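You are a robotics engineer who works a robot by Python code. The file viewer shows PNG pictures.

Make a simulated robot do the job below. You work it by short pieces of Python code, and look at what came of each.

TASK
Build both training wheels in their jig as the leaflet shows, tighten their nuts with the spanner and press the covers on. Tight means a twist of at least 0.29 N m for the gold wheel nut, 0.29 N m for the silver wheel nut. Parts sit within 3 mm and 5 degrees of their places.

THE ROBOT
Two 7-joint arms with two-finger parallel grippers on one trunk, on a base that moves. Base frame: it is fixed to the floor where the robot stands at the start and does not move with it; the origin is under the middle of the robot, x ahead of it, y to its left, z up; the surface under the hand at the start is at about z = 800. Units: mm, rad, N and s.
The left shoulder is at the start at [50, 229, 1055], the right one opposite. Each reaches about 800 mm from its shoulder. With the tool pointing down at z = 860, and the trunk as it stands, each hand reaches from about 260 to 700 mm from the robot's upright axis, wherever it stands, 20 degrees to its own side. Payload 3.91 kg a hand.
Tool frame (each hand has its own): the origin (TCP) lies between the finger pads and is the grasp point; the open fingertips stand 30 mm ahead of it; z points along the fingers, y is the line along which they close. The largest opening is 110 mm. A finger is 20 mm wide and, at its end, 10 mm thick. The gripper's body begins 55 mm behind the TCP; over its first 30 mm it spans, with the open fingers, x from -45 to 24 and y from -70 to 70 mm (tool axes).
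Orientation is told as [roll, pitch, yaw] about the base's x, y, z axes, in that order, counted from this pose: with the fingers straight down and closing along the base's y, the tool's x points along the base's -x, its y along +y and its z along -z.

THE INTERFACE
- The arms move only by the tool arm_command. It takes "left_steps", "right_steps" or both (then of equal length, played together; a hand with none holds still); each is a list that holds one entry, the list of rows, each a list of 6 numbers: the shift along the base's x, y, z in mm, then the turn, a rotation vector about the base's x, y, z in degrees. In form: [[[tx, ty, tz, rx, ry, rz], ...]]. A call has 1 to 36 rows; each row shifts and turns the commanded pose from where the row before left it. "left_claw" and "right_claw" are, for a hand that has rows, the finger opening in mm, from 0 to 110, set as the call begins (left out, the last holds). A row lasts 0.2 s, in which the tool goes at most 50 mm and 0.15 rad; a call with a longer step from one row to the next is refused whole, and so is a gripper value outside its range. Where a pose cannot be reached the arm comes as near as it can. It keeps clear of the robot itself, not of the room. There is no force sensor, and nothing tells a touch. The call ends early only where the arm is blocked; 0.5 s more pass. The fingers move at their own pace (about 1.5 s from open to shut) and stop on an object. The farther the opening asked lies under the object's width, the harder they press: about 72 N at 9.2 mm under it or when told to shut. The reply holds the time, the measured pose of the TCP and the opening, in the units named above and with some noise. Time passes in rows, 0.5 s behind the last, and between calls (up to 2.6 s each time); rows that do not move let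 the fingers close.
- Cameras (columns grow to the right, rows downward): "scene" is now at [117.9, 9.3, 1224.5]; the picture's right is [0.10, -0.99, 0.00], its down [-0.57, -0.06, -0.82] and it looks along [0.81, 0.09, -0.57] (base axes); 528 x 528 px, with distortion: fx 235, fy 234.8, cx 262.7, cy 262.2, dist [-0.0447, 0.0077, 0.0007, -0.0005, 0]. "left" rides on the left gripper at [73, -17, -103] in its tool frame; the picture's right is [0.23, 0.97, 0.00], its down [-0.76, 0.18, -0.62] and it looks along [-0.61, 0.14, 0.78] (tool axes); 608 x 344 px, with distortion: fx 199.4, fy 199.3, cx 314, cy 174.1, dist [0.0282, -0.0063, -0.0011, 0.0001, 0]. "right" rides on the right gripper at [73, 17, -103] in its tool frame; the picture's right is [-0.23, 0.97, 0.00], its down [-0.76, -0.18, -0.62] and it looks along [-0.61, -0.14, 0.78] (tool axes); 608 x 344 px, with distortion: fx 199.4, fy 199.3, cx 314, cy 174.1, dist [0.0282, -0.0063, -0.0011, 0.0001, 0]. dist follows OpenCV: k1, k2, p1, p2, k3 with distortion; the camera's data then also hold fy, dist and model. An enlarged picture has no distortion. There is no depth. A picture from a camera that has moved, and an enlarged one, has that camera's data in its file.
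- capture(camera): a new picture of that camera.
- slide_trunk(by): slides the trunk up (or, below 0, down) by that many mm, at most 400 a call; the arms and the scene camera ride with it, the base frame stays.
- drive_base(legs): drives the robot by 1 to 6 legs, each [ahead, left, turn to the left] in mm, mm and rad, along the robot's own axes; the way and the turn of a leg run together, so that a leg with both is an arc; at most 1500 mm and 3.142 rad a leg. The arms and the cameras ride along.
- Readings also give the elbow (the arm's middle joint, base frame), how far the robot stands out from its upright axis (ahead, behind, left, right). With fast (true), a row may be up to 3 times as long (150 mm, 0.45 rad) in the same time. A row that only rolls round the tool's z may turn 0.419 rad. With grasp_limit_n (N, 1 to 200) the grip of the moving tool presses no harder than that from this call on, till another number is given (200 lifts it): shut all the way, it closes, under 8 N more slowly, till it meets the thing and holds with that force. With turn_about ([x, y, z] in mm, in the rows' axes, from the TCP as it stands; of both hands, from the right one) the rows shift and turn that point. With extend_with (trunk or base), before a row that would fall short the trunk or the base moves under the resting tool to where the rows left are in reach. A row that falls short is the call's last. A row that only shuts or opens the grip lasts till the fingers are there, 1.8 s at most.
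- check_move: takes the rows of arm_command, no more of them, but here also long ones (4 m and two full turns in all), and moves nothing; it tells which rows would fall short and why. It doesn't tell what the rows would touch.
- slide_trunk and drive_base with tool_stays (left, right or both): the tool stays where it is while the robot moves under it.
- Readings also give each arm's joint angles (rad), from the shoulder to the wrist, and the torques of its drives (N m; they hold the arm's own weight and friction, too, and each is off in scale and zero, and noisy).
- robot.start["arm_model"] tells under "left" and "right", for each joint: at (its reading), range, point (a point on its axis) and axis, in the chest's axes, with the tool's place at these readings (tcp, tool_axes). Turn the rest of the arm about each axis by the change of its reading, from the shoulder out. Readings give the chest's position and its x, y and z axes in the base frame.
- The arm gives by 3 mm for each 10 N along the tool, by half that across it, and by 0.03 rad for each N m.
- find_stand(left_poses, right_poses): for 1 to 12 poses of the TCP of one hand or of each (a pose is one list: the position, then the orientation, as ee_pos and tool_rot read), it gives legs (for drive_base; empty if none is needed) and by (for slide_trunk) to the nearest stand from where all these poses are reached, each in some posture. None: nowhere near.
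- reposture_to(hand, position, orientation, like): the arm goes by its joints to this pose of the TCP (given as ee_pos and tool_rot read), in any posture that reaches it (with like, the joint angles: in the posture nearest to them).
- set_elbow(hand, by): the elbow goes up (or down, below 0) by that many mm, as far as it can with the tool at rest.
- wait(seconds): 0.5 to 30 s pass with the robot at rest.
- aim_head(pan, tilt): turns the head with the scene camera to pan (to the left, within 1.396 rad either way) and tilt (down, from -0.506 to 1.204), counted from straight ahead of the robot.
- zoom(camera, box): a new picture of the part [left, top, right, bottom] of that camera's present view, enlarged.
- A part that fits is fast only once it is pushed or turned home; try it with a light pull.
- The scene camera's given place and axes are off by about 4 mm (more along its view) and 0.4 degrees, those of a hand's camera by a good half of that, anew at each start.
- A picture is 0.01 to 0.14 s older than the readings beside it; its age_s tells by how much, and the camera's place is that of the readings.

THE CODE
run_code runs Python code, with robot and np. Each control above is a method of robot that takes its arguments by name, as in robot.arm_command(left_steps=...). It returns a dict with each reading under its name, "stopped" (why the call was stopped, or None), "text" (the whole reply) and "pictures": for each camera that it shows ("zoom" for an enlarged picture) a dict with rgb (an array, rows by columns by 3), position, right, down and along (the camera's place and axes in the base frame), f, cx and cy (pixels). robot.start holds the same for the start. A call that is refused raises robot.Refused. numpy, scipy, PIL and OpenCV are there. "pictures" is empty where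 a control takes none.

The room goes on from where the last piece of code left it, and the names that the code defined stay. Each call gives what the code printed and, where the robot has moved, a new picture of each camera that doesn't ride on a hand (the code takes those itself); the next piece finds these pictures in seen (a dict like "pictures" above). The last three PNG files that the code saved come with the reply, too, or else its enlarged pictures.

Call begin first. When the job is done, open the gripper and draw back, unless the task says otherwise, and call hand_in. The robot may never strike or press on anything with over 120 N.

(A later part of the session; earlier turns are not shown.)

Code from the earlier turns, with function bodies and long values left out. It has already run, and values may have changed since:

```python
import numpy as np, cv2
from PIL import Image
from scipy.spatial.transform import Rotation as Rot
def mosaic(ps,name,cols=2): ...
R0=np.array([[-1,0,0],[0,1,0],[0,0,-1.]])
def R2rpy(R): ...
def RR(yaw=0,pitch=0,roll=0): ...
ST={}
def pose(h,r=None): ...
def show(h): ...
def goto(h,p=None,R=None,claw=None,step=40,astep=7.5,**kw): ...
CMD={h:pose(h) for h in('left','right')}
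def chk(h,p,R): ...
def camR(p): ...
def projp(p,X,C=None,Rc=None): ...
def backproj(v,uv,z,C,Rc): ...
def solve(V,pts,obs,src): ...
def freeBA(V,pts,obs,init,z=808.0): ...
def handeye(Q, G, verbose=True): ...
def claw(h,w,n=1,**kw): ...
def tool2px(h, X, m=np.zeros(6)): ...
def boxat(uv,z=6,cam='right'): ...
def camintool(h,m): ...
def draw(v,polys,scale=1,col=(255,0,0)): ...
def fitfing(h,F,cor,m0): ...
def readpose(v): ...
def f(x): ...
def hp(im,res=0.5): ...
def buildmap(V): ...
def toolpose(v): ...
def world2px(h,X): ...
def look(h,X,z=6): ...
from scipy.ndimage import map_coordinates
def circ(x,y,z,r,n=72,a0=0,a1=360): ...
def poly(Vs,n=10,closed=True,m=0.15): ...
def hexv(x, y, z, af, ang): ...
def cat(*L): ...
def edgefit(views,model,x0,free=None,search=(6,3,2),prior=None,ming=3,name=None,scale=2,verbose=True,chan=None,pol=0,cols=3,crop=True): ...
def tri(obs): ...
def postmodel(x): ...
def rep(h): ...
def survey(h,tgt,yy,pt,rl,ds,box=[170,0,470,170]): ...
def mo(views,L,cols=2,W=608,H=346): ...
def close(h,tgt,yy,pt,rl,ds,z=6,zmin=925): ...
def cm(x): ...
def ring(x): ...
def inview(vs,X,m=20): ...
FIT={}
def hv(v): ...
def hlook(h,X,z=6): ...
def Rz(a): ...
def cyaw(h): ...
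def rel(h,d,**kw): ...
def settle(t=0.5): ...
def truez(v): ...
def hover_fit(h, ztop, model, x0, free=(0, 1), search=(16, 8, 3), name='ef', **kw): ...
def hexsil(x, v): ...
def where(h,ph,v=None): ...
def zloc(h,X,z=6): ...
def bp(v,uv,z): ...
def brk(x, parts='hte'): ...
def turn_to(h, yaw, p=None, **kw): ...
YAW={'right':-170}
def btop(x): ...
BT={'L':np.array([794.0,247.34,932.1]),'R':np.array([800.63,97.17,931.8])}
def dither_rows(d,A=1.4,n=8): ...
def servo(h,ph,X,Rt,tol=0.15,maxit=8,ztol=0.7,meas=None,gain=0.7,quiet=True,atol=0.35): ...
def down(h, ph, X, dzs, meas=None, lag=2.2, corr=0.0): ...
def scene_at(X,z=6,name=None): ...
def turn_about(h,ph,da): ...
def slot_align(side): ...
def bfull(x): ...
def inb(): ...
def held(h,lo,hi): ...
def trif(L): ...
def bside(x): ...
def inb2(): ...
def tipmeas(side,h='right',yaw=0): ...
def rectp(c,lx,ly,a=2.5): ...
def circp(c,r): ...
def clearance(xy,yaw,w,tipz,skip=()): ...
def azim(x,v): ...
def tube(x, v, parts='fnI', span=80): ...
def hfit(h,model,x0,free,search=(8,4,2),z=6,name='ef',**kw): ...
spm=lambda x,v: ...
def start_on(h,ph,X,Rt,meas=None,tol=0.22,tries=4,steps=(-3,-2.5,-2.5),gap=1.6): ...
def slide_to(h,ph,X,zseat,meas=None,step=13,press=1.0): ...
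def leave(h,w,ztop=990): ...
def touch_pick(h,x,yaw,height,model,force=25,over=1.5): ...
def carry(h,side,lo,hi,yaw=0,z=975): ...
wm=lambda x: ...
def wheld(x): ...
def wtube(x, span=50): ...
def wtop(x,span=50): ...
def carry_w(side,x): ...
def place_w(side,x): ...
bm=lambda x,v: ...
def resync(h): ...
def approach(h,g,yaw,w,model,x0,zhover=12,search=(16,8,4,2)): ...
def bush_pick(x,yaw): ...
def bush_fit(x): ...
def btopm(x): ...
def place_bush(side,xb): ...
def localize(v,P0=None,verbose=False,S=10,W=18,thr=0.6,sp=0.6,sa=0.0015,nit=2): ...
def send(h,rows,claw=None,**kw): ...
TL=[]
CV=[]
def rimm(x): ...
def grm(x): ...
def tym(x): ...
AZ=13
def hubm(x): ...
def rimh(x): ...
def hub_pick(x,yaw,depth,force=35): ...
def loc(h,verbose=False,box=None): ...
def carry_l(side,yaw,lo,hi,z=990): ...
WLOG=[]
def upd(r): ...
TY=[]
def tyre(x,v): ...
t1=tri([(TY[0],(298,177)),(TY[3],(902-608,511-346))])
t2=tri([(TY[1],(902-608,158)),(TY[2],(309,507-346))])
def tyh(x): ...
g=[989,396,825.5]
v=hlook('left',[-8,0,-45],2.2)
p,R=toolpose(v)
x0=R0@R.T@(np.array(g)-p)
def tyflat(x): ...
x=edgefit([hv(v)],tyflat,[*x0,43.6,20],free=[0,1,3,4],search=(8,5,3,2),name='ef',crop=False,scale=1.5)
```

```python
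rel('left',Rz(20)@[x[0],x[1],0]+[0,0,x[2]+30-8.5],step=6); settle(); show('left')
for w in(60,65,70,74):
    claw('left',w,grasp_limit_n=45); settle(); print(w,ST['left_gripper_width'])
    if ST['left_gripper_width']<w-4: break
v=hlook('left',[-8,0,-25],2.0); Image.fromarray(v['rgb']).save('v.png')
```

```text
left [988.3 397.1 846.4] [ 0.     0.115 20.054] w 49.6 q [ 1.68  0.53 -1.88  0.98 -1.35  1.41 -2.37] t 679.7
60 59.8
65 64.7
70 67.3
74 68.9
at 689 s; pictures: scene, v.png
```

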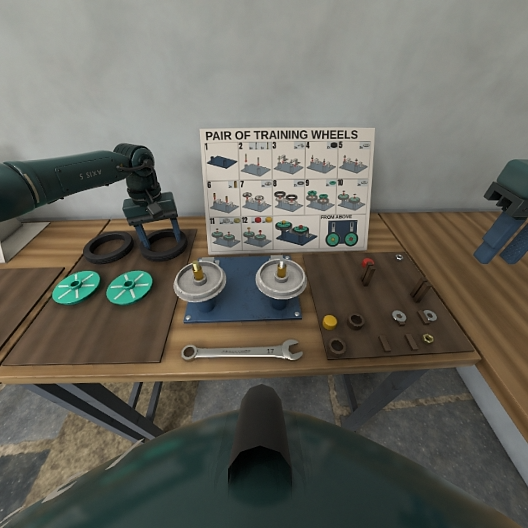

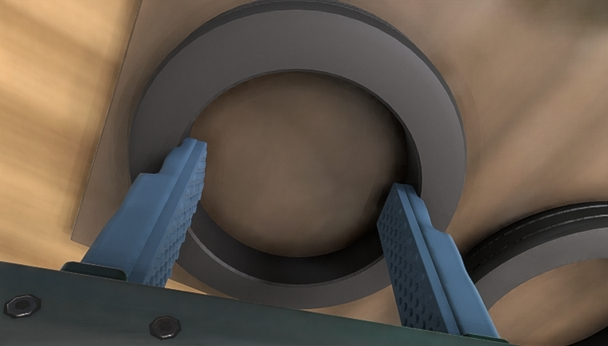

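```python
EF=[]
def tyfit(x0,free=(0,1,2,3,4)):
    v=hlook('left',[-8,0,-25],2.0)
    m=lambda x:(lambda A,PT:(PT[0]@A.T+np.array(x[:3]),PT[1]@A.T))(Rot.from_euler('xy',[x[4],x[3]],degrees=True).as_matrix(),
        cat(circ(0,0,-.4,x[5],70,AZ+180-68,AZ+180+68),circ(0,0,-x[6]+.4,x[5],30,AZ-35,AZ+35),circ(0,0,-1,x[7],30,AZ-25,AZ+25)))
    return edgefit([hv(v)],m,x0,free=list(free),search=(8,5,3,2),name='ef',crop=False,scale=1)
xa=tyfit([0,0,-21.5,0,0,43.9,19.7,60],(0,1,5,6,7))
rel('left',[0,0,12],step=4); settle(); xb=tyfit(xa); settle(3); xb=tyfit(xb); print(WLOG[-3:])
```

```text
fit [ -0.247   0.713 -21.5     0.      0.     44.103  19.343  60.327] n 125 med px 0.3 inl 0.84
fit [ -0.217   0.743 -21.547  -0.111  -0.419  44.103  19.343  60.327] n 127 med px 0.28 inl 0.85
fit [ -0.176   0.781 -21.697  -0.167  -0.377  44.103  19.343  60.327] n 123 med px 0.29 inl 0.85
[(689.7, 68.9, 30.3), (690.2, 68.9, 30.3), (693.2, 68.9, 30.3)]
at 693 s; pictures: scene, ef.png
```

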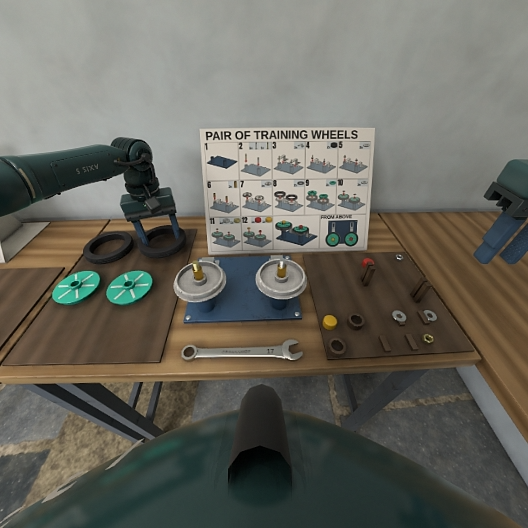

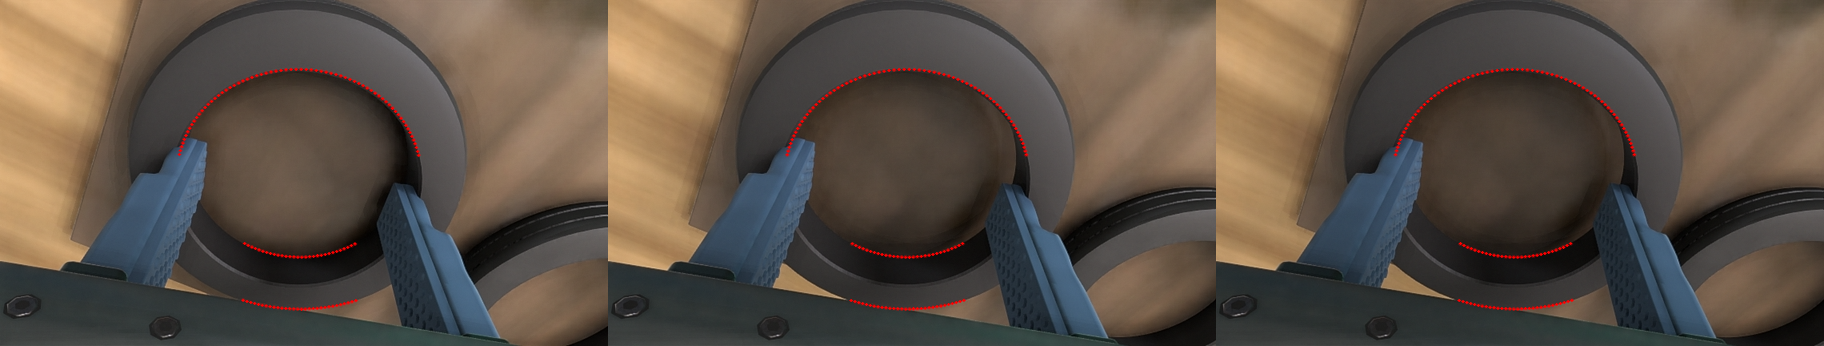

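```python
goto('left',[985,396,900],step=12); held('left',67,71)
goto('left',[850,396,1000],step=18); held('left',67,71)
goto('left',[800,300,1000],step=18); held('left',67,71)
goto('left',[*BT['R'][:2],1000],RR(15),step=18); YAW['left']=15; held('left',67,71); resync('left')
goto('left',[*BT['R'][:2],950],step=10); settle(); EF=[]
xb=tyfit(xb)
v=loc('left',True); Image.fromarray(cv2.resize(v['rgb'],None,fx=2,fy=2,interpolation=cv2.INTER_CUBIC)).save('v.png')
```

```text
resync [-0.637  0.158 -1.5  ] [ 0.22  0.06 -0.1 ]
fit [  0.622   0.266 -22.182   0.121   0.156  44.103  19.343  60.327] n 120 med px 0.17 inl 0.86
loc n 13 med 0.3434057195521518 [ 0.317  1.282 -0.5  ] [0.016 0.022 0.104]
at 704 s; pictures: scene, ef.png, v.png
```

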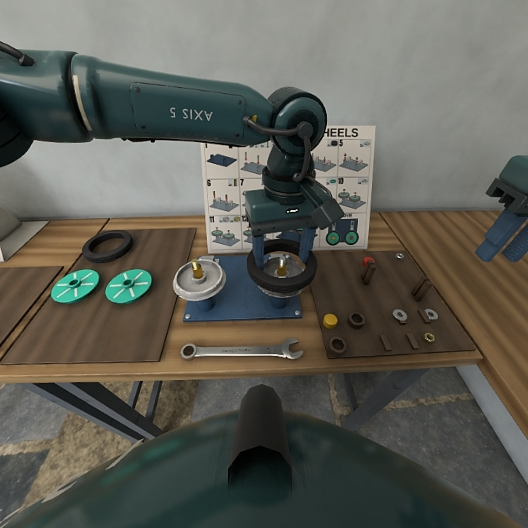

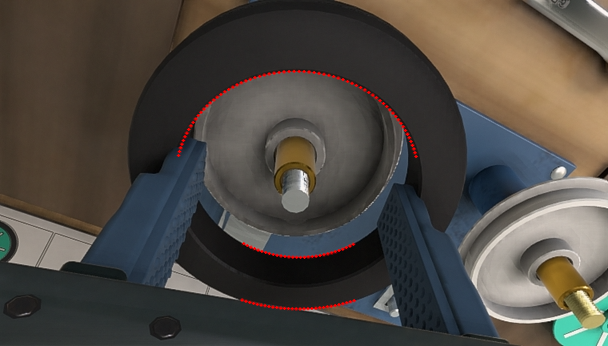

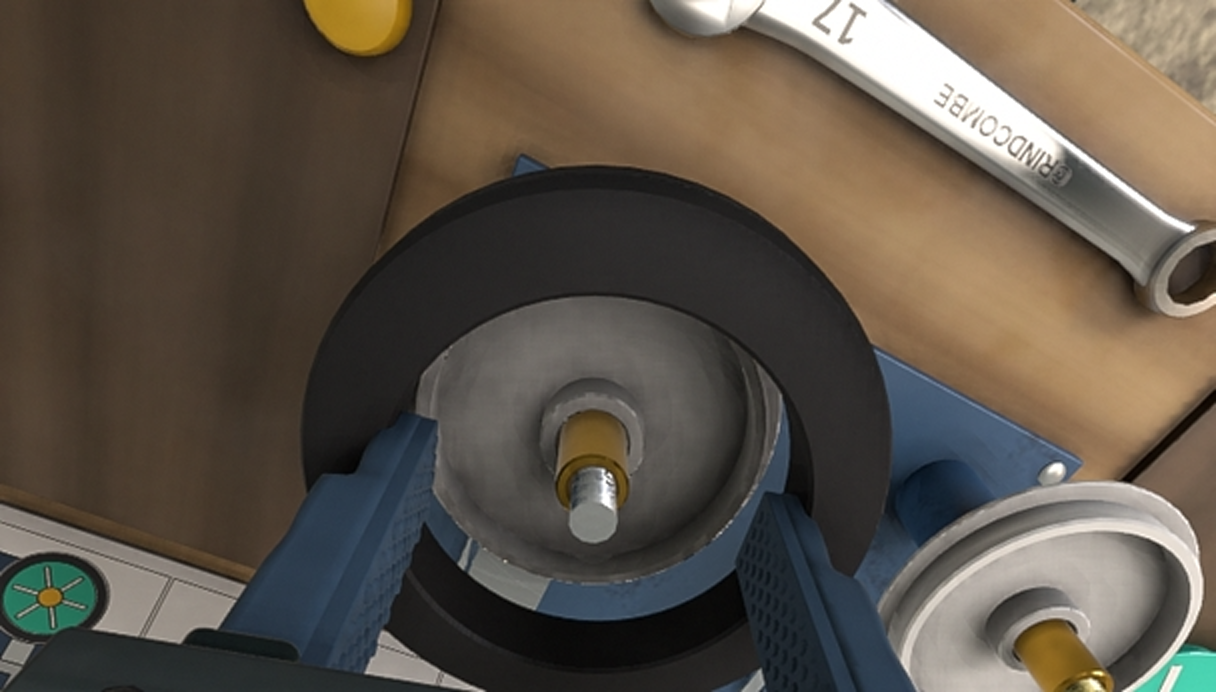

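```python
def gon(x):
    t=np.radians(x[3]+30*np.arange(12)); return poly(np.c_[x[0]+x[4]*np.cos(t),x[1]+x[4]*np.sin(t),np.full(12,x[2])],5,True,0.2)
SIDE='R'; RT=5.03
def tip_h(h,side,draw=None,zs=0.6):
    p,R=pose(h); x0=R0@R.T@(BT[side]-p); v=hlook(h,x0); p,R=toolpose(v); x0=R0@R.T@(BT[side]-p)
    x=edgefit([hv(v)],cm,[*x0,4.92],free=[0,1],search=(20,12,6,3),verbose=False)
    yaw=np.degrees(R2rpy(R))[2]
    x=edgefit([hv(v)],gon,[*x[:3],2.5-yaw,RT],free=[0,1,2,3],search=(3,2),verbose=bool(draw),name=draw,prior={2:(x0[2],zs*0.25)})
    return x[:3],R,v,x0
def wtip(h,ph):
    t,R,v,x0=tip_h(h,SIDE); v['nloc']=np.round(t-x0,1)
    return BT[SIDE]+R@R0@(np.array(ph)-t),R,v
EF=[]
t,R,v,x0=tip_h('left','R','ef'); print(t,x0)
v2=hlook('left',[0,0,-45],3)
zr=t[2]-(932-895.7)
xr=edgefit([hv(v2)],lambda x:cat(circ(x[0],x[1],x[2]-.4,43,50,AZ-45,AZ+45),circ(x[0],x[1],x[2]-.4,13,30,AZ+40,AZ+140),circ(x[0],x[1],x[2]-.4,13,30,AZ-140,AZ-40)),[t[0],t[1],zr],free=[0,1],search=(5,3,2),name='ef',crop=False,scale=1.5)
```

```text
fit [ -0.488  -0.582 -17.762 -12.589   5.03 ] n 61 med px 0.07 inl 0.95
[ -0.488  -0.582 -17.762] [ -0.484   0.082 -18.245]
fit [ -0.7    -1.534 -54.062] n 108 med px 0.34 inl 0.79
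at 704 s; pictures: ef.png
```

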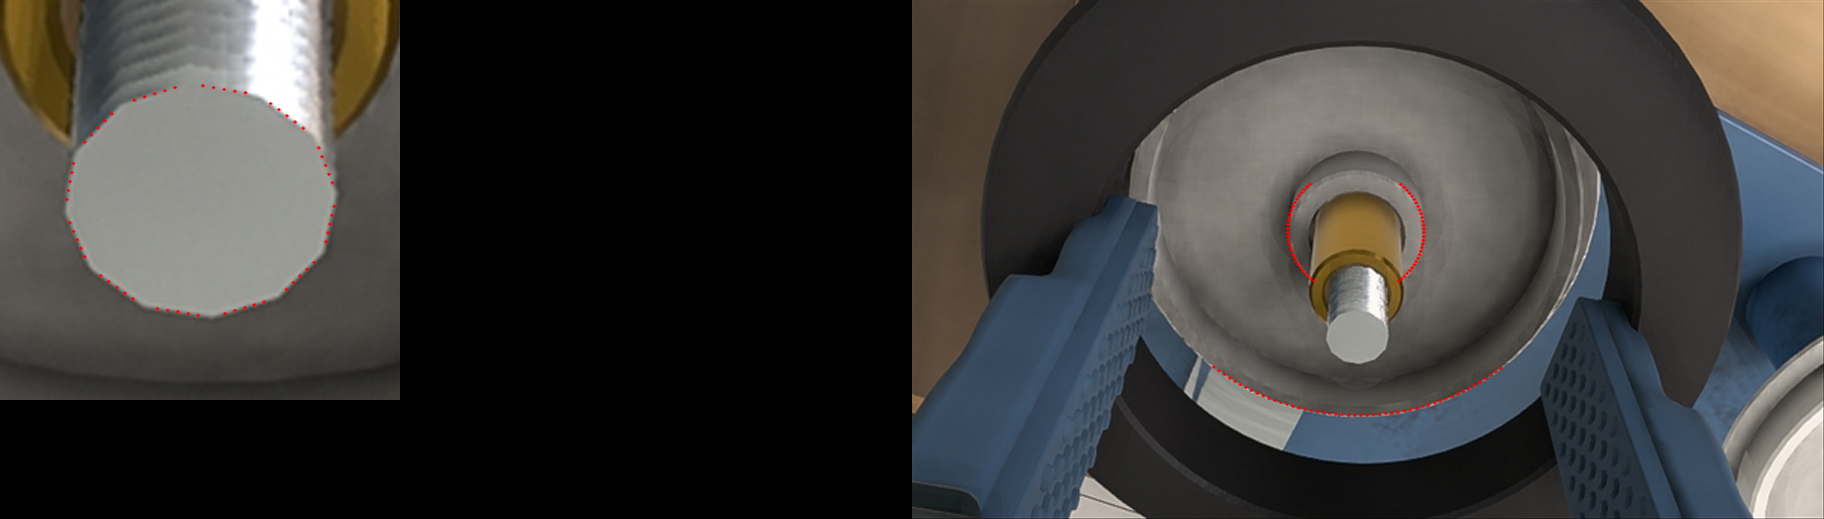

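```python
SIDE='R'; ph=np.array([0.3,0.2,-41.4])
X=np.r_[BT['R'][:2]+(Rz(15)@[-0.15,-0.7,0])[:2],895.7]
ok=start_on('left',ph,X,RR(15),meas=wtip,tol=0.3,steps=(-3,-3,-3),gap=1.8)
EF=[]; xb=tyfit(xb)
```

```text
it 1 err [-0.175 -0.41  -0.721] ang [ 0.22 -0.08  0.04] [-0.8 -0.4  1.1]
  it 5 err [-0.285 -0.045  0.091] ang [ 0.21 -0.1   0.13] [-0.5 -0.1  1.9]
  at [ 0.286  0.359 -0.8  ] z 894.9 lag 0.5 [-0.7  0.  -0.4]
  at [ 0.168  0.152 -4.062] z 891.6 lag 0.2 [-0.4 -0.7  0.5]
  at [ 0.137  0.019 -7.19 ] z 888.5 lag 0.1 [-0.5 -0.3  0.2]
fit [  3.122   0.962 -29.672  -4.985   1.063  44.103  19.343  60.327] n 125 med px 0.55 inl 0.66
at 708 s; pictures: scene, ef.png
```

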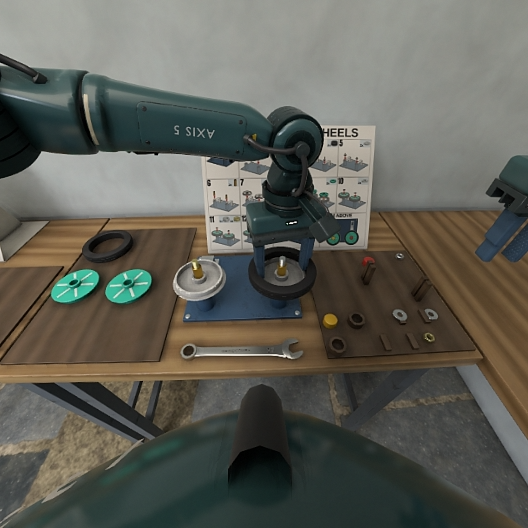

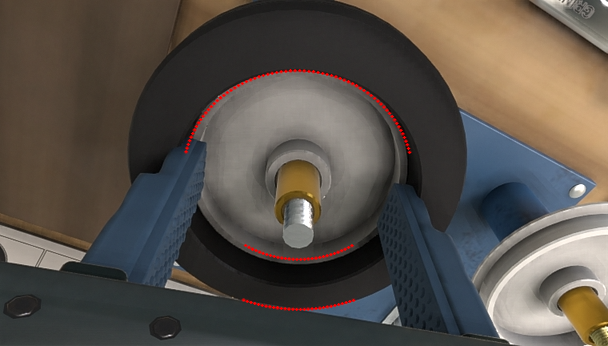

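```python
ok=down('left',ph,X,[-2.5,-2],meas=wtip)
rel('left',[0,0,1]); claw('left',50); rel('left',[0,0,25],step=10); goto('left',[*CMD['left'][0][:2],1000],step=25); settle()
a=look('left',[*BT['R'][:2],900],2.6); s=scene_at([*BT['R'][:2],895],5); mosaic([a,s],'v',2)
```

```text
at [ 0.123 -0.005 -9.725] z 886.0 lag -0.0 [-0.4 -0.3  0.4]
  at [  0.221  -0.473 -11.026] z 884.7 lag 0.7 [-0.5  0.7  0.4]
at 714 s; pictures: scene, v.png
```

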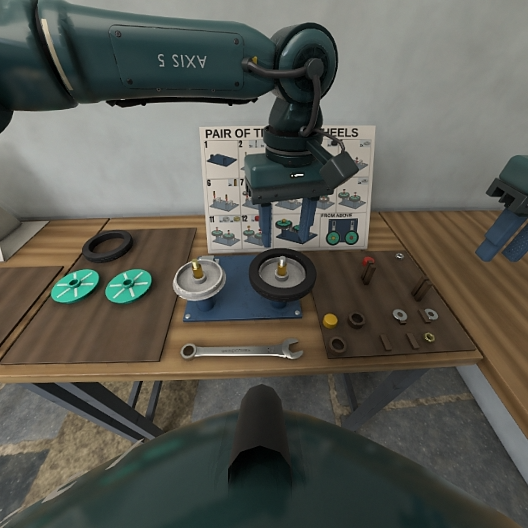

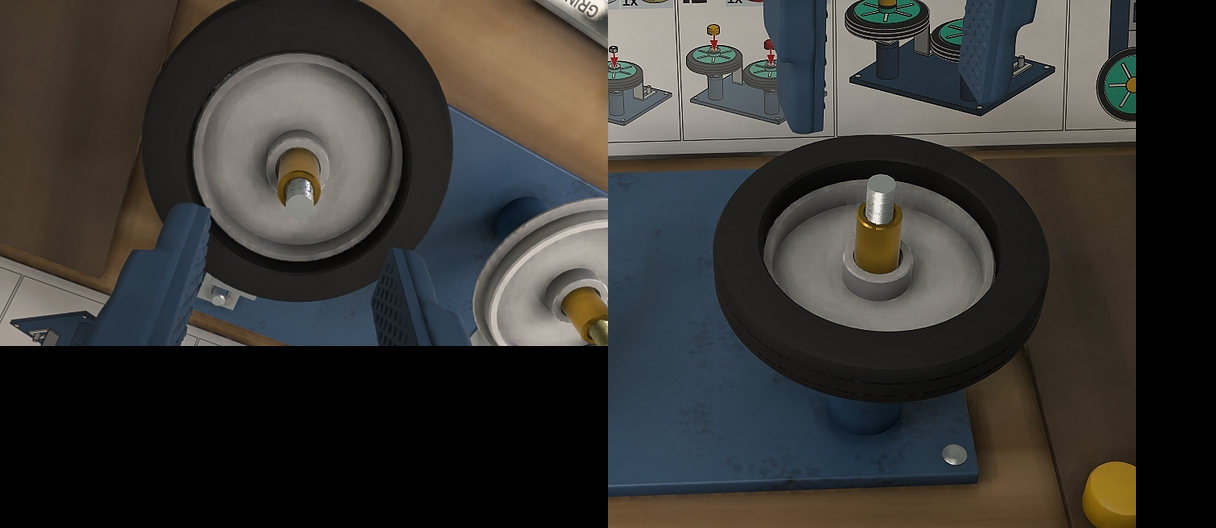

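```python
g=[978.7,542.4,825.5]; EF=[]
turn_to('left',40,[g[0]-80,g[1]-30,990],claw=50); resync('left')
goto('left',[g[0],g[1],930],RR(40),step=25); goto('left',[g[0],g[1],868],step=12); settle()
v=hlook('left',[-8,0,-45],2.2); p,R=toolpose(v); x0=R0@R.T@(np.array(g)-p); print(x0)
x=edgefit([hv(v)],tyflat,[*x0,44,19.7],free=[0,1,3,4],search=(8,5,3,2),name='ef',crop=False,scale=1)
assert np.linalg.norm(x[:2])<5
rel('left',Rz(40)@[x[0],x[1]-0.4,0]+[0,0,x[2]+30-8.5],step=6); settle(); show('left')
for w in(64,74): claw('left',w,grasp_limit_n=45); settle(); print(w,ST['left_gripper_width'])
rel('left',[0,0,12],step=4); settle(); xb=tyfit([0,0,-21.5,0,0,44.1,19.4,60.3]); held('left',67,71)
assert abs(xb[2]+21.5)<2 and abs(xb[3])<1.5
goto('left',[970,540,900],step=12); held('left',67,71)
goto('left',[850,440,1000],RR(20),step=18); held('left',67,71)
goto('left',[*BT['L'][:2],1000],RR(0),step=18); YAW['left']=0; held('left',67,71); resync('left')
goto('left',[*BT['L'][:2],950],step=10); settle()
xb=tyfit(xb)
t,R,v,x0=tip_h('left','L','ef'); print(t,x0)
v2=hlook('left',[0,0,-45],3); zr=t[2]-(932-895.7)
xr=edgefit([hv(v2)],lambda x:cat(circ(x[0],x[1],x[2]-.4,43,50,AZ-45,AZ+45),circ(x[0],x[1],x[2]-.4,13,30,AZ+40,AZ+140),circ(x[0],x[1],x[2]-.4,13,30,AZ-140,AZ-40)),[t[0],t[1],zr],free=[0,1],search=(5,3,2),name='ef',crop=False,scale=1)
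```

```text
resync [-0.2  1.4 -0.3] [ 0.32  0.24 -0.28]
[ -0.029   0.77  -43.308]
fit [  1.365   1.93  -43.308  45.048  22.258] n 105 med px 0.1 inl 0.92
left [979.9 543.8 846.1] [ 0.172 -0.057 39.821] w 50.9 q [ 1.69  0.7  -1.94  0.81 -1.31  1.43 -2.38] t 723.8
64 64.0
74 68.9
fit [ -1.664  -0.137 -18.992   1.227  -0.365  44.1    19.4    60.3  ] n 124 med px 0.14 inl 0.94
Traceback (most recent call last):
  File "code102", line 11, in <module>
    assert abs(xb[2]+21.5)<2 and abs(xb[3])<1.5
           ^^^^^^^^^^^^^^^^^^^^^^^^^^^^^^^^^^^^
AssertionError
at 732 s; pictures: scene, ef.png
```

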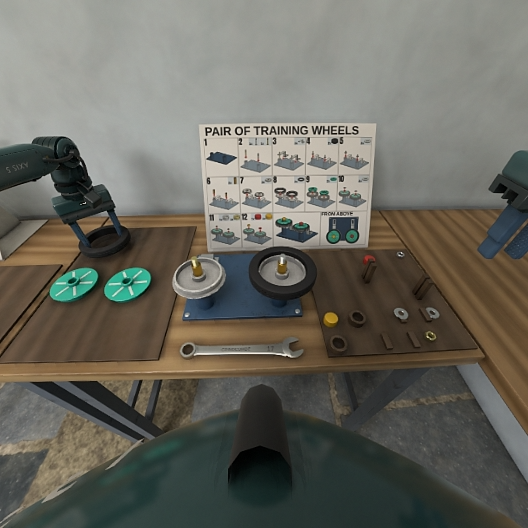

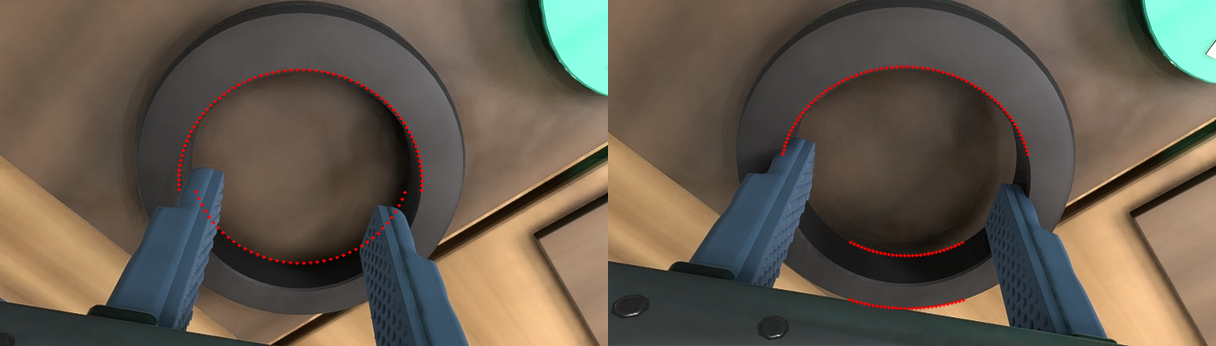

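```python
EF=[]
goto('left',[970,540,900],step=12); held('left',67,71)
goto('left',[850,440,1000],RR(20),step=18); held('left',67,71)
goto('left',[*BT['L'][:2],1000],RR(0),step=18); YAW['left']=0; held('left',67,71); resync('left')
goto('left',[*BT['L'][:2],950],step=10); settle()
xb=tyfit([0,0,-21.8,0,0,44.1,19.4,60.3])
t,R,v,x0=tip_h('left','L','ef'); print(t,x0)
v2=hlook('left',[0,0,-45],3); zr=t[2]-(932-895.7)
xr=edgefit([hv(v2)],lambda x:cat(circ(x[0],x[1],x[2]-.4,43,50,AZ-45,AZ+45),circ(x[0],x[1],x[2]-.4,13,30,AZ+40,AZ+140),circ(x[0],x[1],x[2]-.4,13,30,AZ-140,AZ-40)),[t[0],t[1],zr],free=[0,1],search=(5,3,2),name='ef',crop=False,scale=1)
```

```text
resync [ 1.429 -0.431  0.9  ] [ 0.46 -0.12 -0.11]
fit [  0.028   0.264 -22.2     0.028   0.116  44.1    19.4    60.3  ] n 118 med px 0.15 inl 0.9
fit [ -0.554  -0.278 -16.373   2.373   5.03 ] n 55 med px 0.12 inl 0.96
[ -0.554  -0.278 -16.373] [  0.151   0.443 -17.464]
fit [ -0.937  -0.994 -52.673] n 108 med px 0.45 inl 0.78
at 741 s; pictures: scene, ef.png
```

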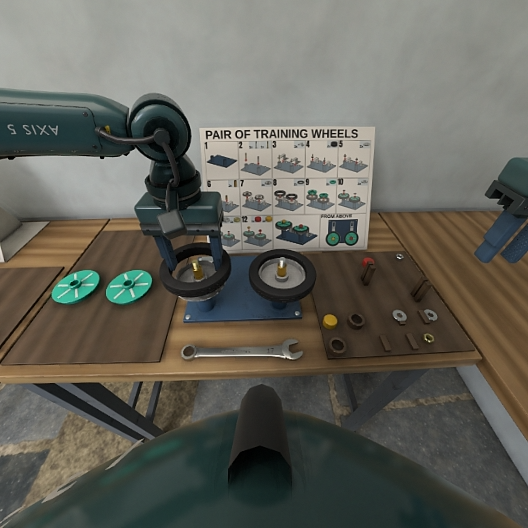

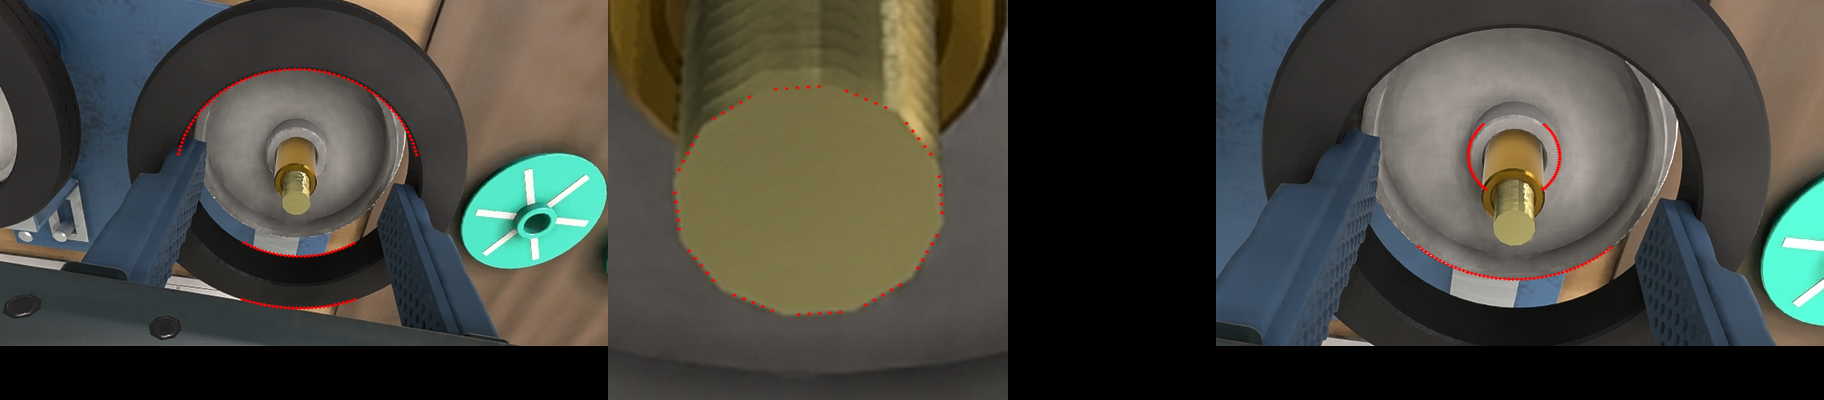

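```python
SIDE='L'; ph=np.array([-0.2,0.2,-41.4])
X=np.r_[BT['L'][:2]+[-0.3,-0.45],895.7]
ok=start_on('left',ph,X,RR(0),meas=wtip,tol=0.3,steps=(-3,-3,-3),gap=1.8); assert ok
a0=hlook('left',[-8,0,-25],2.0)
ok=down('left',ph,X,[-2.5,-2],meas=wtip)
rel('left',[0,0,1]); claw('left',50); rel('left',[0,0,25],step=10); goto('left',[*CMD['left'][0][:2],1000],step=25); settle()
a=look('left',[*BT['L'][:2],900],2.6); s=scene_at([*BT['L'][:2],895],5); mosaic([a0,a,s],'v',3)
def spokes(v,c,z):
    t=np.radians(np.arange(0,360,0.5)); g=0
    for r in np.arange(20,36,2.):
        u=projp(v,np.c_[c[0]+r*np.cos(t),c[1]+r*np.sin(t),np.full(len(t),z)],*v['P'])
        R_=map_coordinates(v['rgb'][...,0].astype(float),[u[:,1],u[:,0]],order=1); G_=map_coordinates(v['rgb'][...,1].astype(float),[u[:,1],u[:,0]],order=1)
        g=g+((R_>0.85*G_)&(G_>110))
    return (np.degrees(np.angle((g*np.exp(6j*t)).sum()))/6)%60
print('spokes gr1',spokes(CV[0],FIT['gr1'],818),'gr2',spokes(TL[3],[838.5,546.5],818))
```

```text
it 1 err [ 0.22   0.051 -0.758] ang [0.12 0.09 0.12] [-1.1 -0.6  0.1]
  it 1 err [ 0.007  0.097 -0.749] ang [0.23 0.12 0.05] [-0.  -1.   0.1]
  at [ 0.012 -0.055  0.067] z 895.8 lag 0.5 [-0.1 -0.2  0. ]
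  at [ 0.02  -0.056 -3.076] z 892.6 lag 0.4 [-0.5 -0.1  0.4]
  at [ 0.381  0.223 -6.689] z 889.0 lag -0.3 [-0.2 -0.6 -0. ]
  at [ 0.314  0.117 -8.814] z 886.9 lag 0.4 [-0.8 -0.6  1.1]
  at [  0.267   0.114 -10.331] z 885.4 lag 0.9 [-0.8  0.2  0. ]
spokes gr1 36.15066988925658 gr2 32.47320802550722
at 749 s; pictures: scene, v.png
```

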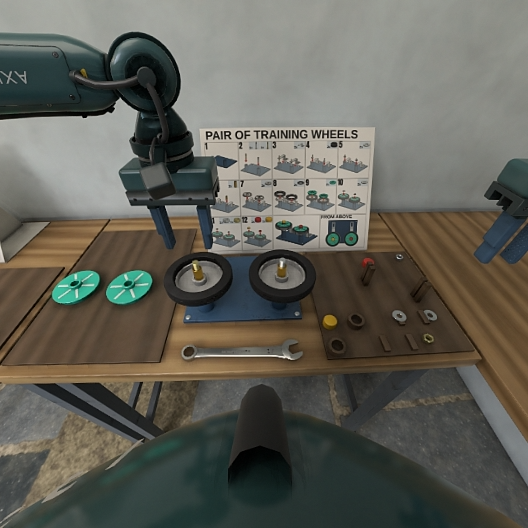

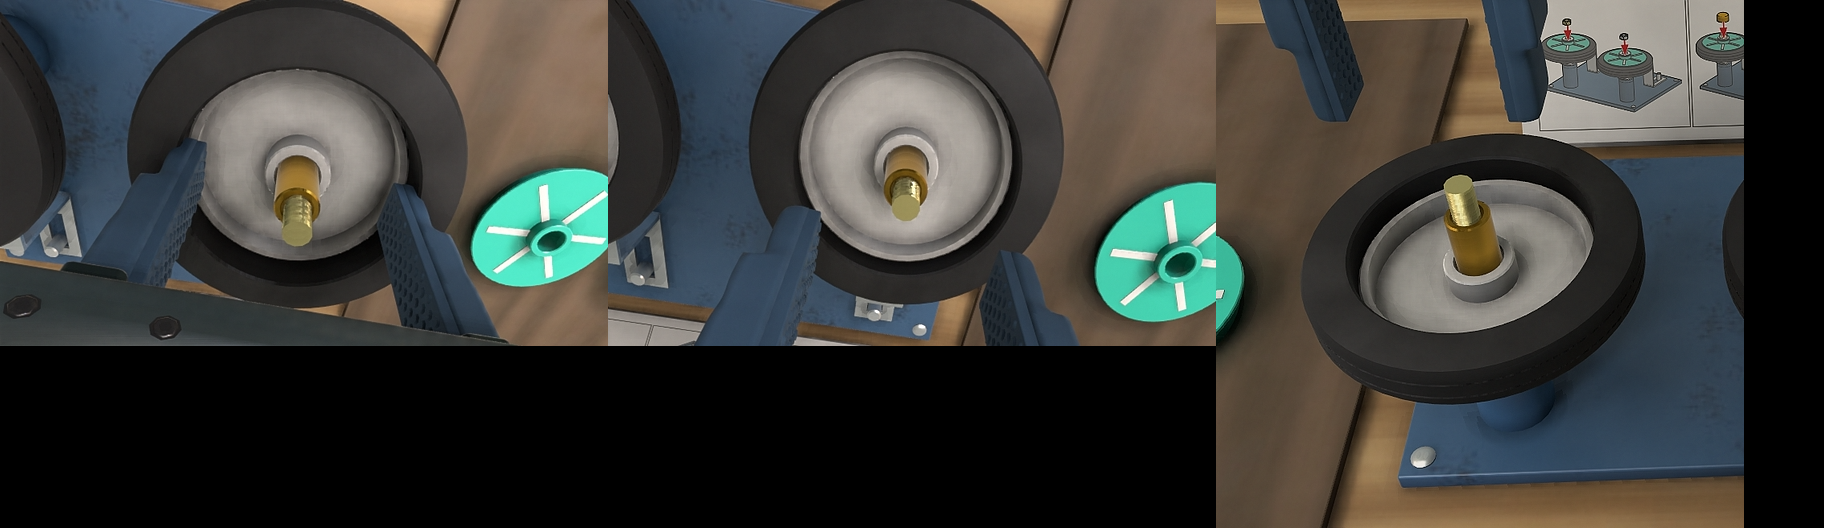

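```python
def grh(x):
    A=Rot.from_euler('xy',[x[4],x[3]],degrees=True).as_matrix(); a=AZ
    P,T=cat(circ(0,0,-.5,8.6,30,a+180-70,a+180+70),circ(0,0,-20.5,8.6,14,a-35,a+35),
            circ(0,0,-10.6,48,60,a+180-80,a+180+80),circ(0,0,-8.4,48,24,a-25,a+25))
    return P@A.T+np.array(x[:3]),T@A.T
def grflat(x): return cat(circ(x[0],x[1],x[2]-10.6,48,60,AZ+100,AZ+260),circ(x[0],x[1],x[2]-8.4,48,24,AZ-25,AZ+25),circ(x[0],x[1],x[2]-.5,8.6,30,AZ+110,AZ+250))
def green_pick(g,yaw):
    turn_to('left',yaw,[g[0],g[1],990],claw=40); resync('left')
    goto('left',[g[0],g[1],885],RR(yaw),step=30); goto('left',[g[0],g[1],866],step=10); settle()
    v=hlook('left',[-8,0,-45],2.4); p,R=toolpose(v); x0=R0@R.T@(np.array(g)-p); print(x0)
    x=edgefit([hv(v)],grflat,x0,free=[0,1,2],search=(10,6,3,2),name='ef',crop=False,scale=1)
    print('spokes',spokes(v,p+R@R0@x,818))
    assert np.linalg.norm(x[:2])<5 and abs(x[2]-x0[2])<2.5
    x=hub_pick(x,yaw,7.2)
    return grfit([x[0],0.1,-22.8,0,0])
def grfit(x0):
    v=hlook('left',[-10,0,-26],2.4)
    return edgefit([hv(v)],grh,x0,search=(8,5,3,2),name='ef',crop=False,scale=1)
EF=[]
xg=green_pick([838.1,426.3,826],18.6); print(WLOG[-4:])
```

```text
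resync [-0.9  0.3  0. ] [ 0.19 -0.01  0.09]
[ -0.379   0.502 -39.871]
fit [ -0.329  -0.54  -38.799] n 114 med px 0.39 inl 0.94
spokes 36.28751570711904
fit [ -0.907   0.794 -22.8  ] n 59 med px 0.22 inl 0.93
left [838.5 427.  850.2] [ 0.057  0.115 18.335] w 24.3 q [ 1.92  0.99 -2.06  1.8  -1.43  1.34 -2.08] t 757.8
fit [  0.001   0.207 -23.73   -0.329  -0.336] n 126 med px 0.32 inl 0.87
[(757.3, 24.3, 30.3), (757.8, 24.3, 30.3), (759.1, 24.3, 30.3), (759.6, 24.3, 30.3)]
at 760 s; pictures: scene, ef.png
```

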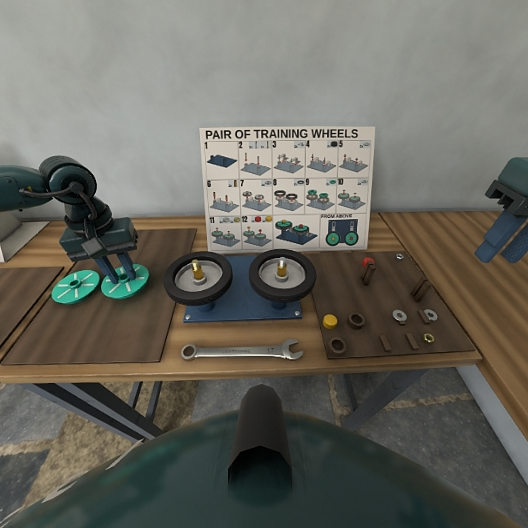

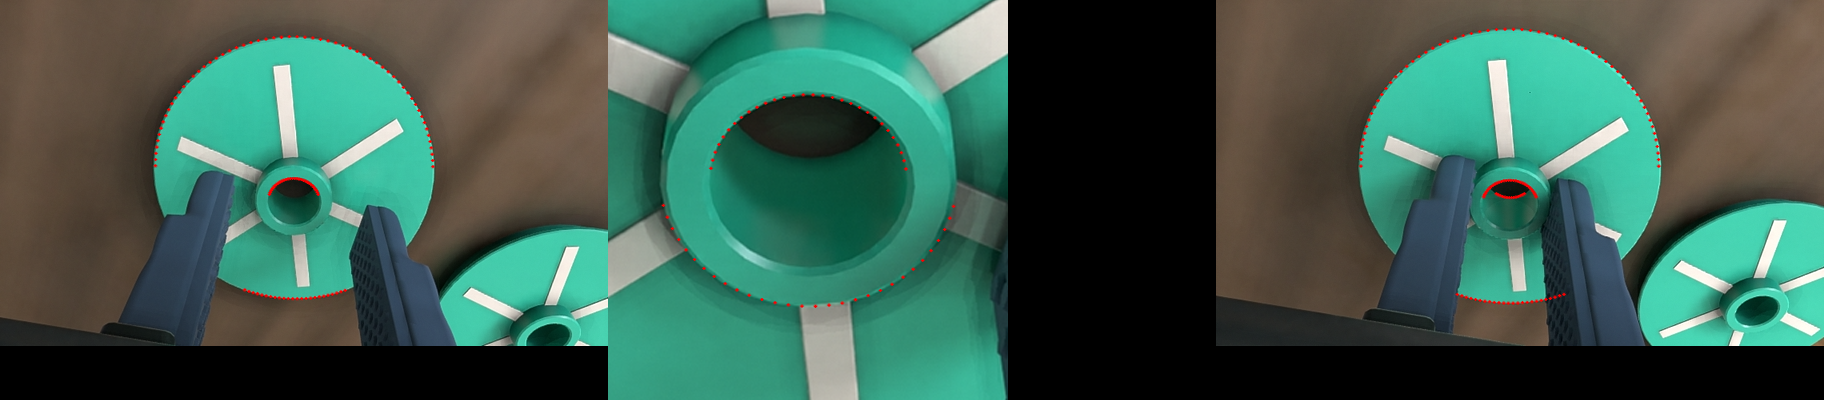

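```python
def wread(h,ph):
    p,R=pose(h); return p+R@R0@np.array(ph,float),R,{}
carry_l('R',15,23,27,z=992); EF=[]
xg=grfit(xg); ph=np.array([xg[0],xg[1],xg[2]-21]); SIDE='R'
e=servo('left',ph,[*BT['R'][:2],937],RR(15),tol=1.0,ztol=1.5,meas=wread)
rel('left',[0,0,-15.5],step=5); settle()
t,R,v,x0=tip_h('left','R','ef'); print(t,x0,ph); EF.append(v['rgb']); mosaic(EF,'ef',3)
```

```text
resync [ 2.963 -1.042  0.6  ] [0.3  0.2  0.07]
fit [  0.08    0.265 -24.012  -0.39    0.292] n 127 med px 0.47 inl 0.78
  it 1 err [0.798 0.205 0.91 ] ang [-0.33 -0.09 -0.07] None
fit [ -0.434   0.196 -33.627 -12.501   5.03 ] n 42 med px 0.08 inl 0.95
[ -0.434   0.196 -33.627] [  0.111  -0.053 -33.629] [  0.08    0.265 -45.012]
at 768 s; pictures: scene, ef.png
```

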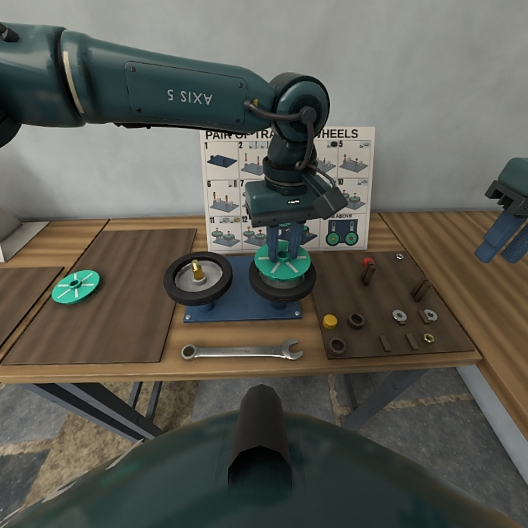

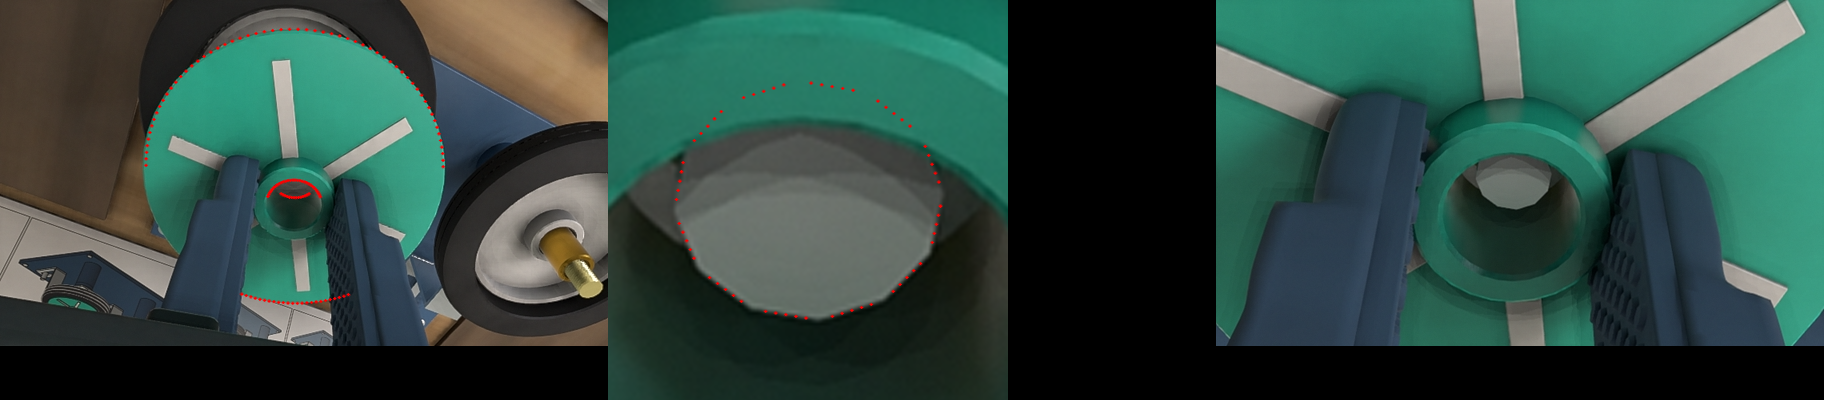

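```python
X=np.array([BT['R'][0]-0.05,BT['R'][1]-0.25,918.])
def start_on2(h,ph,X,Rt,meas,tol=0.22,tries=5,steps=(-3,-2.5,-2.5),gap=1.8):
    for t in range(tries):
        servo(h,ph,X+[0,0,gap],Rt,tol=tol,ztol=0.8,maxit=10,meas=meas,atol=0.6)
        if down(h,ph,X,steps,meas=meas,lag=2.3): return True
        print('  blocked; retry'); rel(h,[0,0,5])
    return False
ok=start_on2('left',ph,X,RR(15),wtip); assert ok
ok=down('left',ph,X,[-4,-3,-3,-3,-3],meas=wtip,corr=0.5)
EF=[]; x2=grfit(xg); s=scene_at([*BT['R'][:2],905],6); EF.append(s['rgb']); mosaic(EF,'ef',2)
```

```text
it 3 err [-0.098  0.101 -0.157] ang [-0.28 -0.08 -0.02] [-1.  -0.1 -0. ]
  at [ 0.454  0.618 -1.49 ] z 916.5 lag -0.4 [-1.2 -0.5  1.5]
  at [ 0.404  0.636 -3.696] z 914.3 lag -0.2 [-1.2 -1.2  0. ]
  at [ 0.413  0.632 -6.235] z 911.8 lag -0.2 [-1.  -0.2  1.3]
  at [ 0.268 -0.39  -9.97 ] z 908.0 lag 0.3 [-0.8  0.6  0. ]
  at [  0.374   0.266 -12.906] z 905.1 lag 0.3 [-0.8 -0.1 -0. ]
  at [ -1.386  -0.406 -15.794] z 902.2 lag 0.4 [ 0.1 -0.3  0.1]
  at [ -0.03   -0.129 -19.475] z 898.5 lag -0.2 [-1.1  0.   0.4]
  at [ -0.503  -0.199 -22.308] z 895.7 lag -0.1 [-0.9 -0.2  0.7]
fit [  0.037   0.163 -22.126   1.306  -0.38 ] n 112 med px 0.16 inl 0.88
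at 775 s; pictures: scene, ef.png
```

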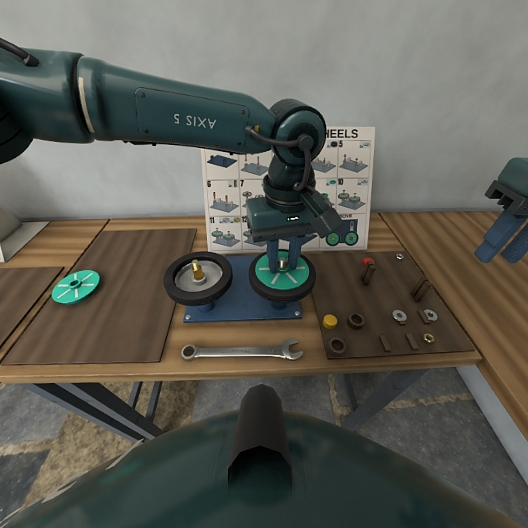

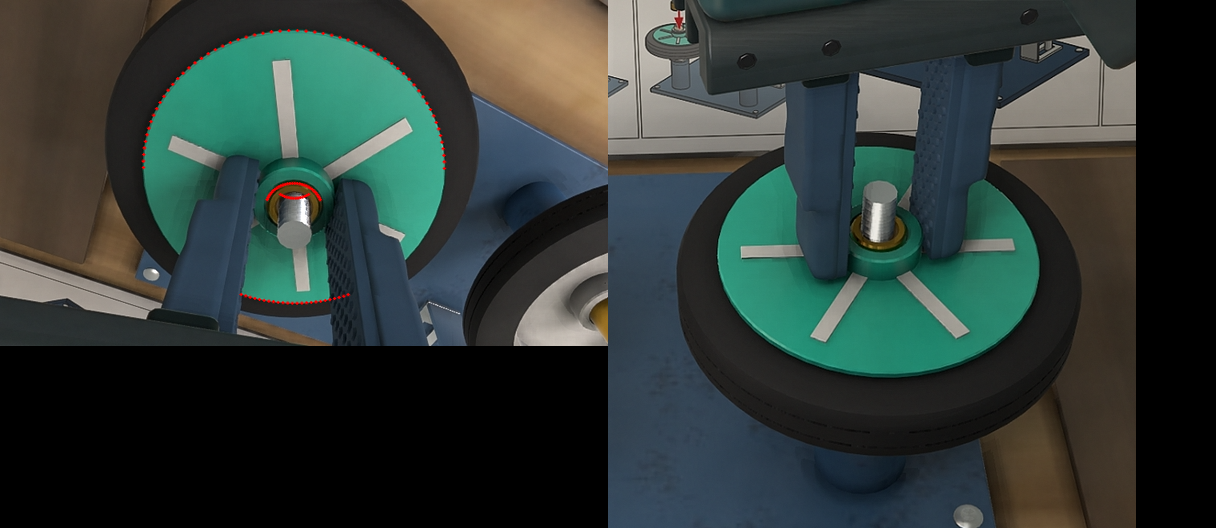

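```python
ok=down('left',ph,X,[-2,-2,-2],meas=wtip,lag=5)
rel('left',[0,0,4]); leave('left',40,1000); settle()
a=look('left',[*BT['R'][:2],915],4); s=scene_at([*BT['R'][:2],905],6); mosaic([a,s],'v',2)
EF=[]
xg=green_pick([838.5,546.5,826],25); print(WLOG[-4:])
```

```text
at [ -0.018  -0.117 -22.711] z 895.3 lag 1.6 [-1.3 -0.3  1. ]
  at [ -0.015  -0.133 -22.652] z 895.3 lag 3.7 [-1.3 -0.3  0.9]
  at [ -0.032  -0.294 -22.592] z 895.4 lag 5.7 [-1.9 -0.3  0.8]
  resync [-0.8  1.7 -0.7] [-0.03 -0.05 -0.32]
[  1.103   0.633 -40.083]
fit [  0.846   3.122 -39.532] n 114 med px 0.3 inl 0.89
spokes 32.85717789731132
fit [ -0.517  -0.843 -22.8  ] n 60 med px 0.19 inl 0.95
left [837.6 547.9 850. ] [ 0.115 -0.057 24.752] w 23.2 q [ 1.94  1.2  -2.09  1.64 -1.45  1.39 -2.32] t 790.7
fit [ -0.029   0.215 -23.083  -0.227  -0.713] n 122 med px 0.31 inl 0.87
[(790.2, 23.3, 30.3), (790.7, 23.2, 30.3), (791.9, 23.2, 30.3), (792.4, 23.2, 30.3)]
at 792 s; pictures: scene, v.png, ef.png
```

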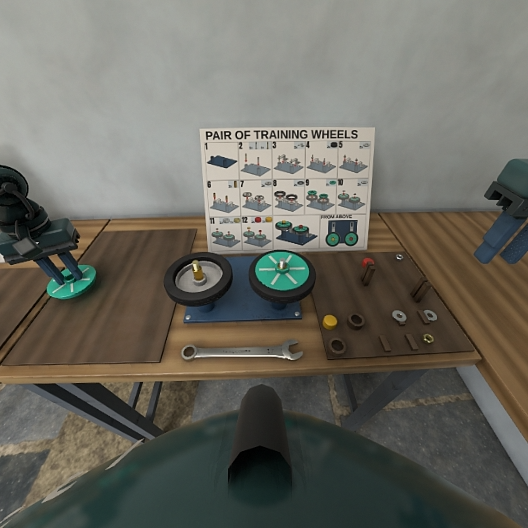

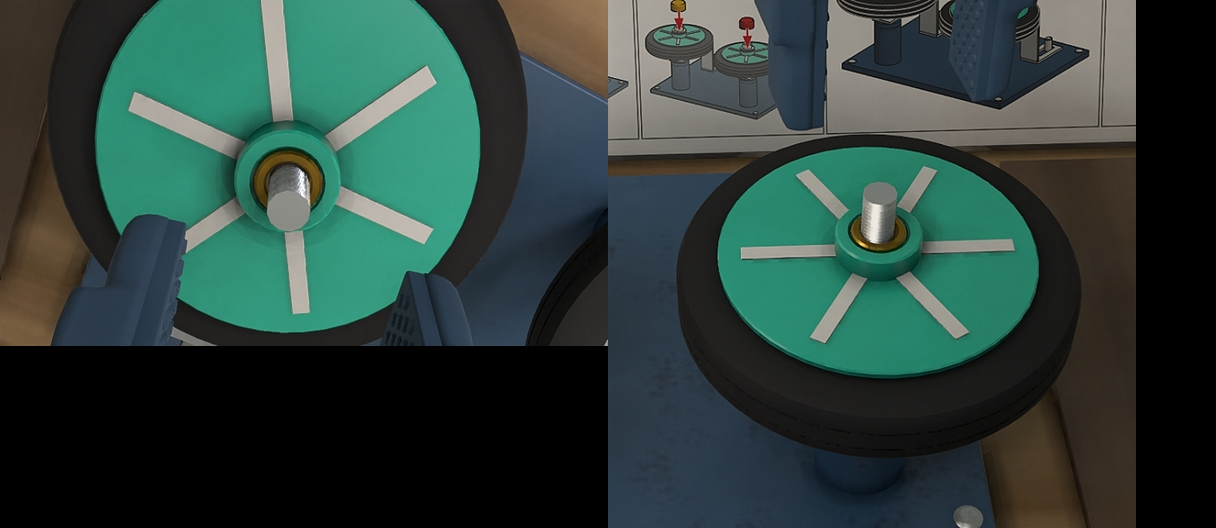

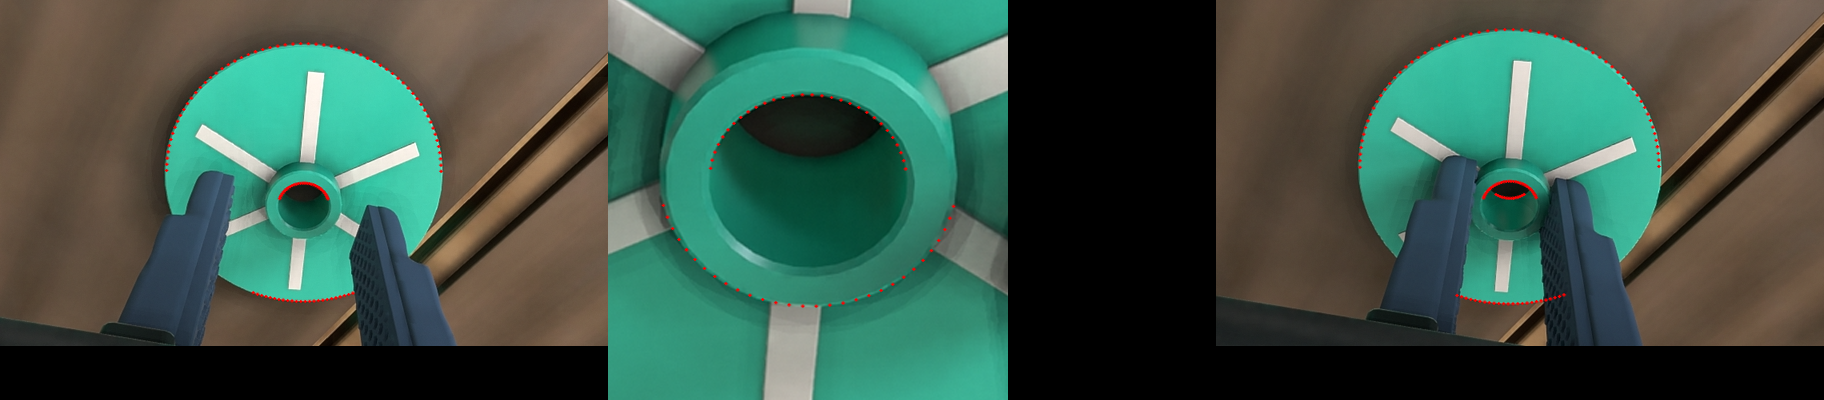

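```python
EF=[]; settle(); x1=grfit(xg)
goto('left',[830,460,900],step=12); x1=grfit(x1); held('left',22,27)
goto('left',[810,400,1000],step=15); x1=grfit(x1); held('left',22,27)
goto('left',[*BT['L'][:2],1000],RR(24.7),step=15); YAW['left']=24.7; resync('left'); xg=grfit(x1); print(WLOG[-6:])
```

```text
fit [ -0.026   0.226 -23.106  -0.24   -0.699] n 123 med px 0.3 inl 0.85
fit [  0.016   0.294 -23.306  -0.422  -0.526] n 123 med px 0.32 inl 0.86
fit [ -0.074   0.2   -22.944  -0.17   -0.482] n 123 med px 0.3 inl 0.85
  resync [-0.571  0.069  0.5  ] [ 0.13 -0.    0.05]
fit [ -0.097   0.144 -22.723   0.102  -0.545] n 117 med px 0.29 inl 0.82
[(792.4, 23.2, 30.3), (792.9, 23.2, 30.3), (795.0, 23.2, 30.3), (797.2, 23.2, 30.3), (800.3, 23.2, 30.3), (800.8, 23.2, 30.3)]
at 801 s; pictures: scene, ef.png
```

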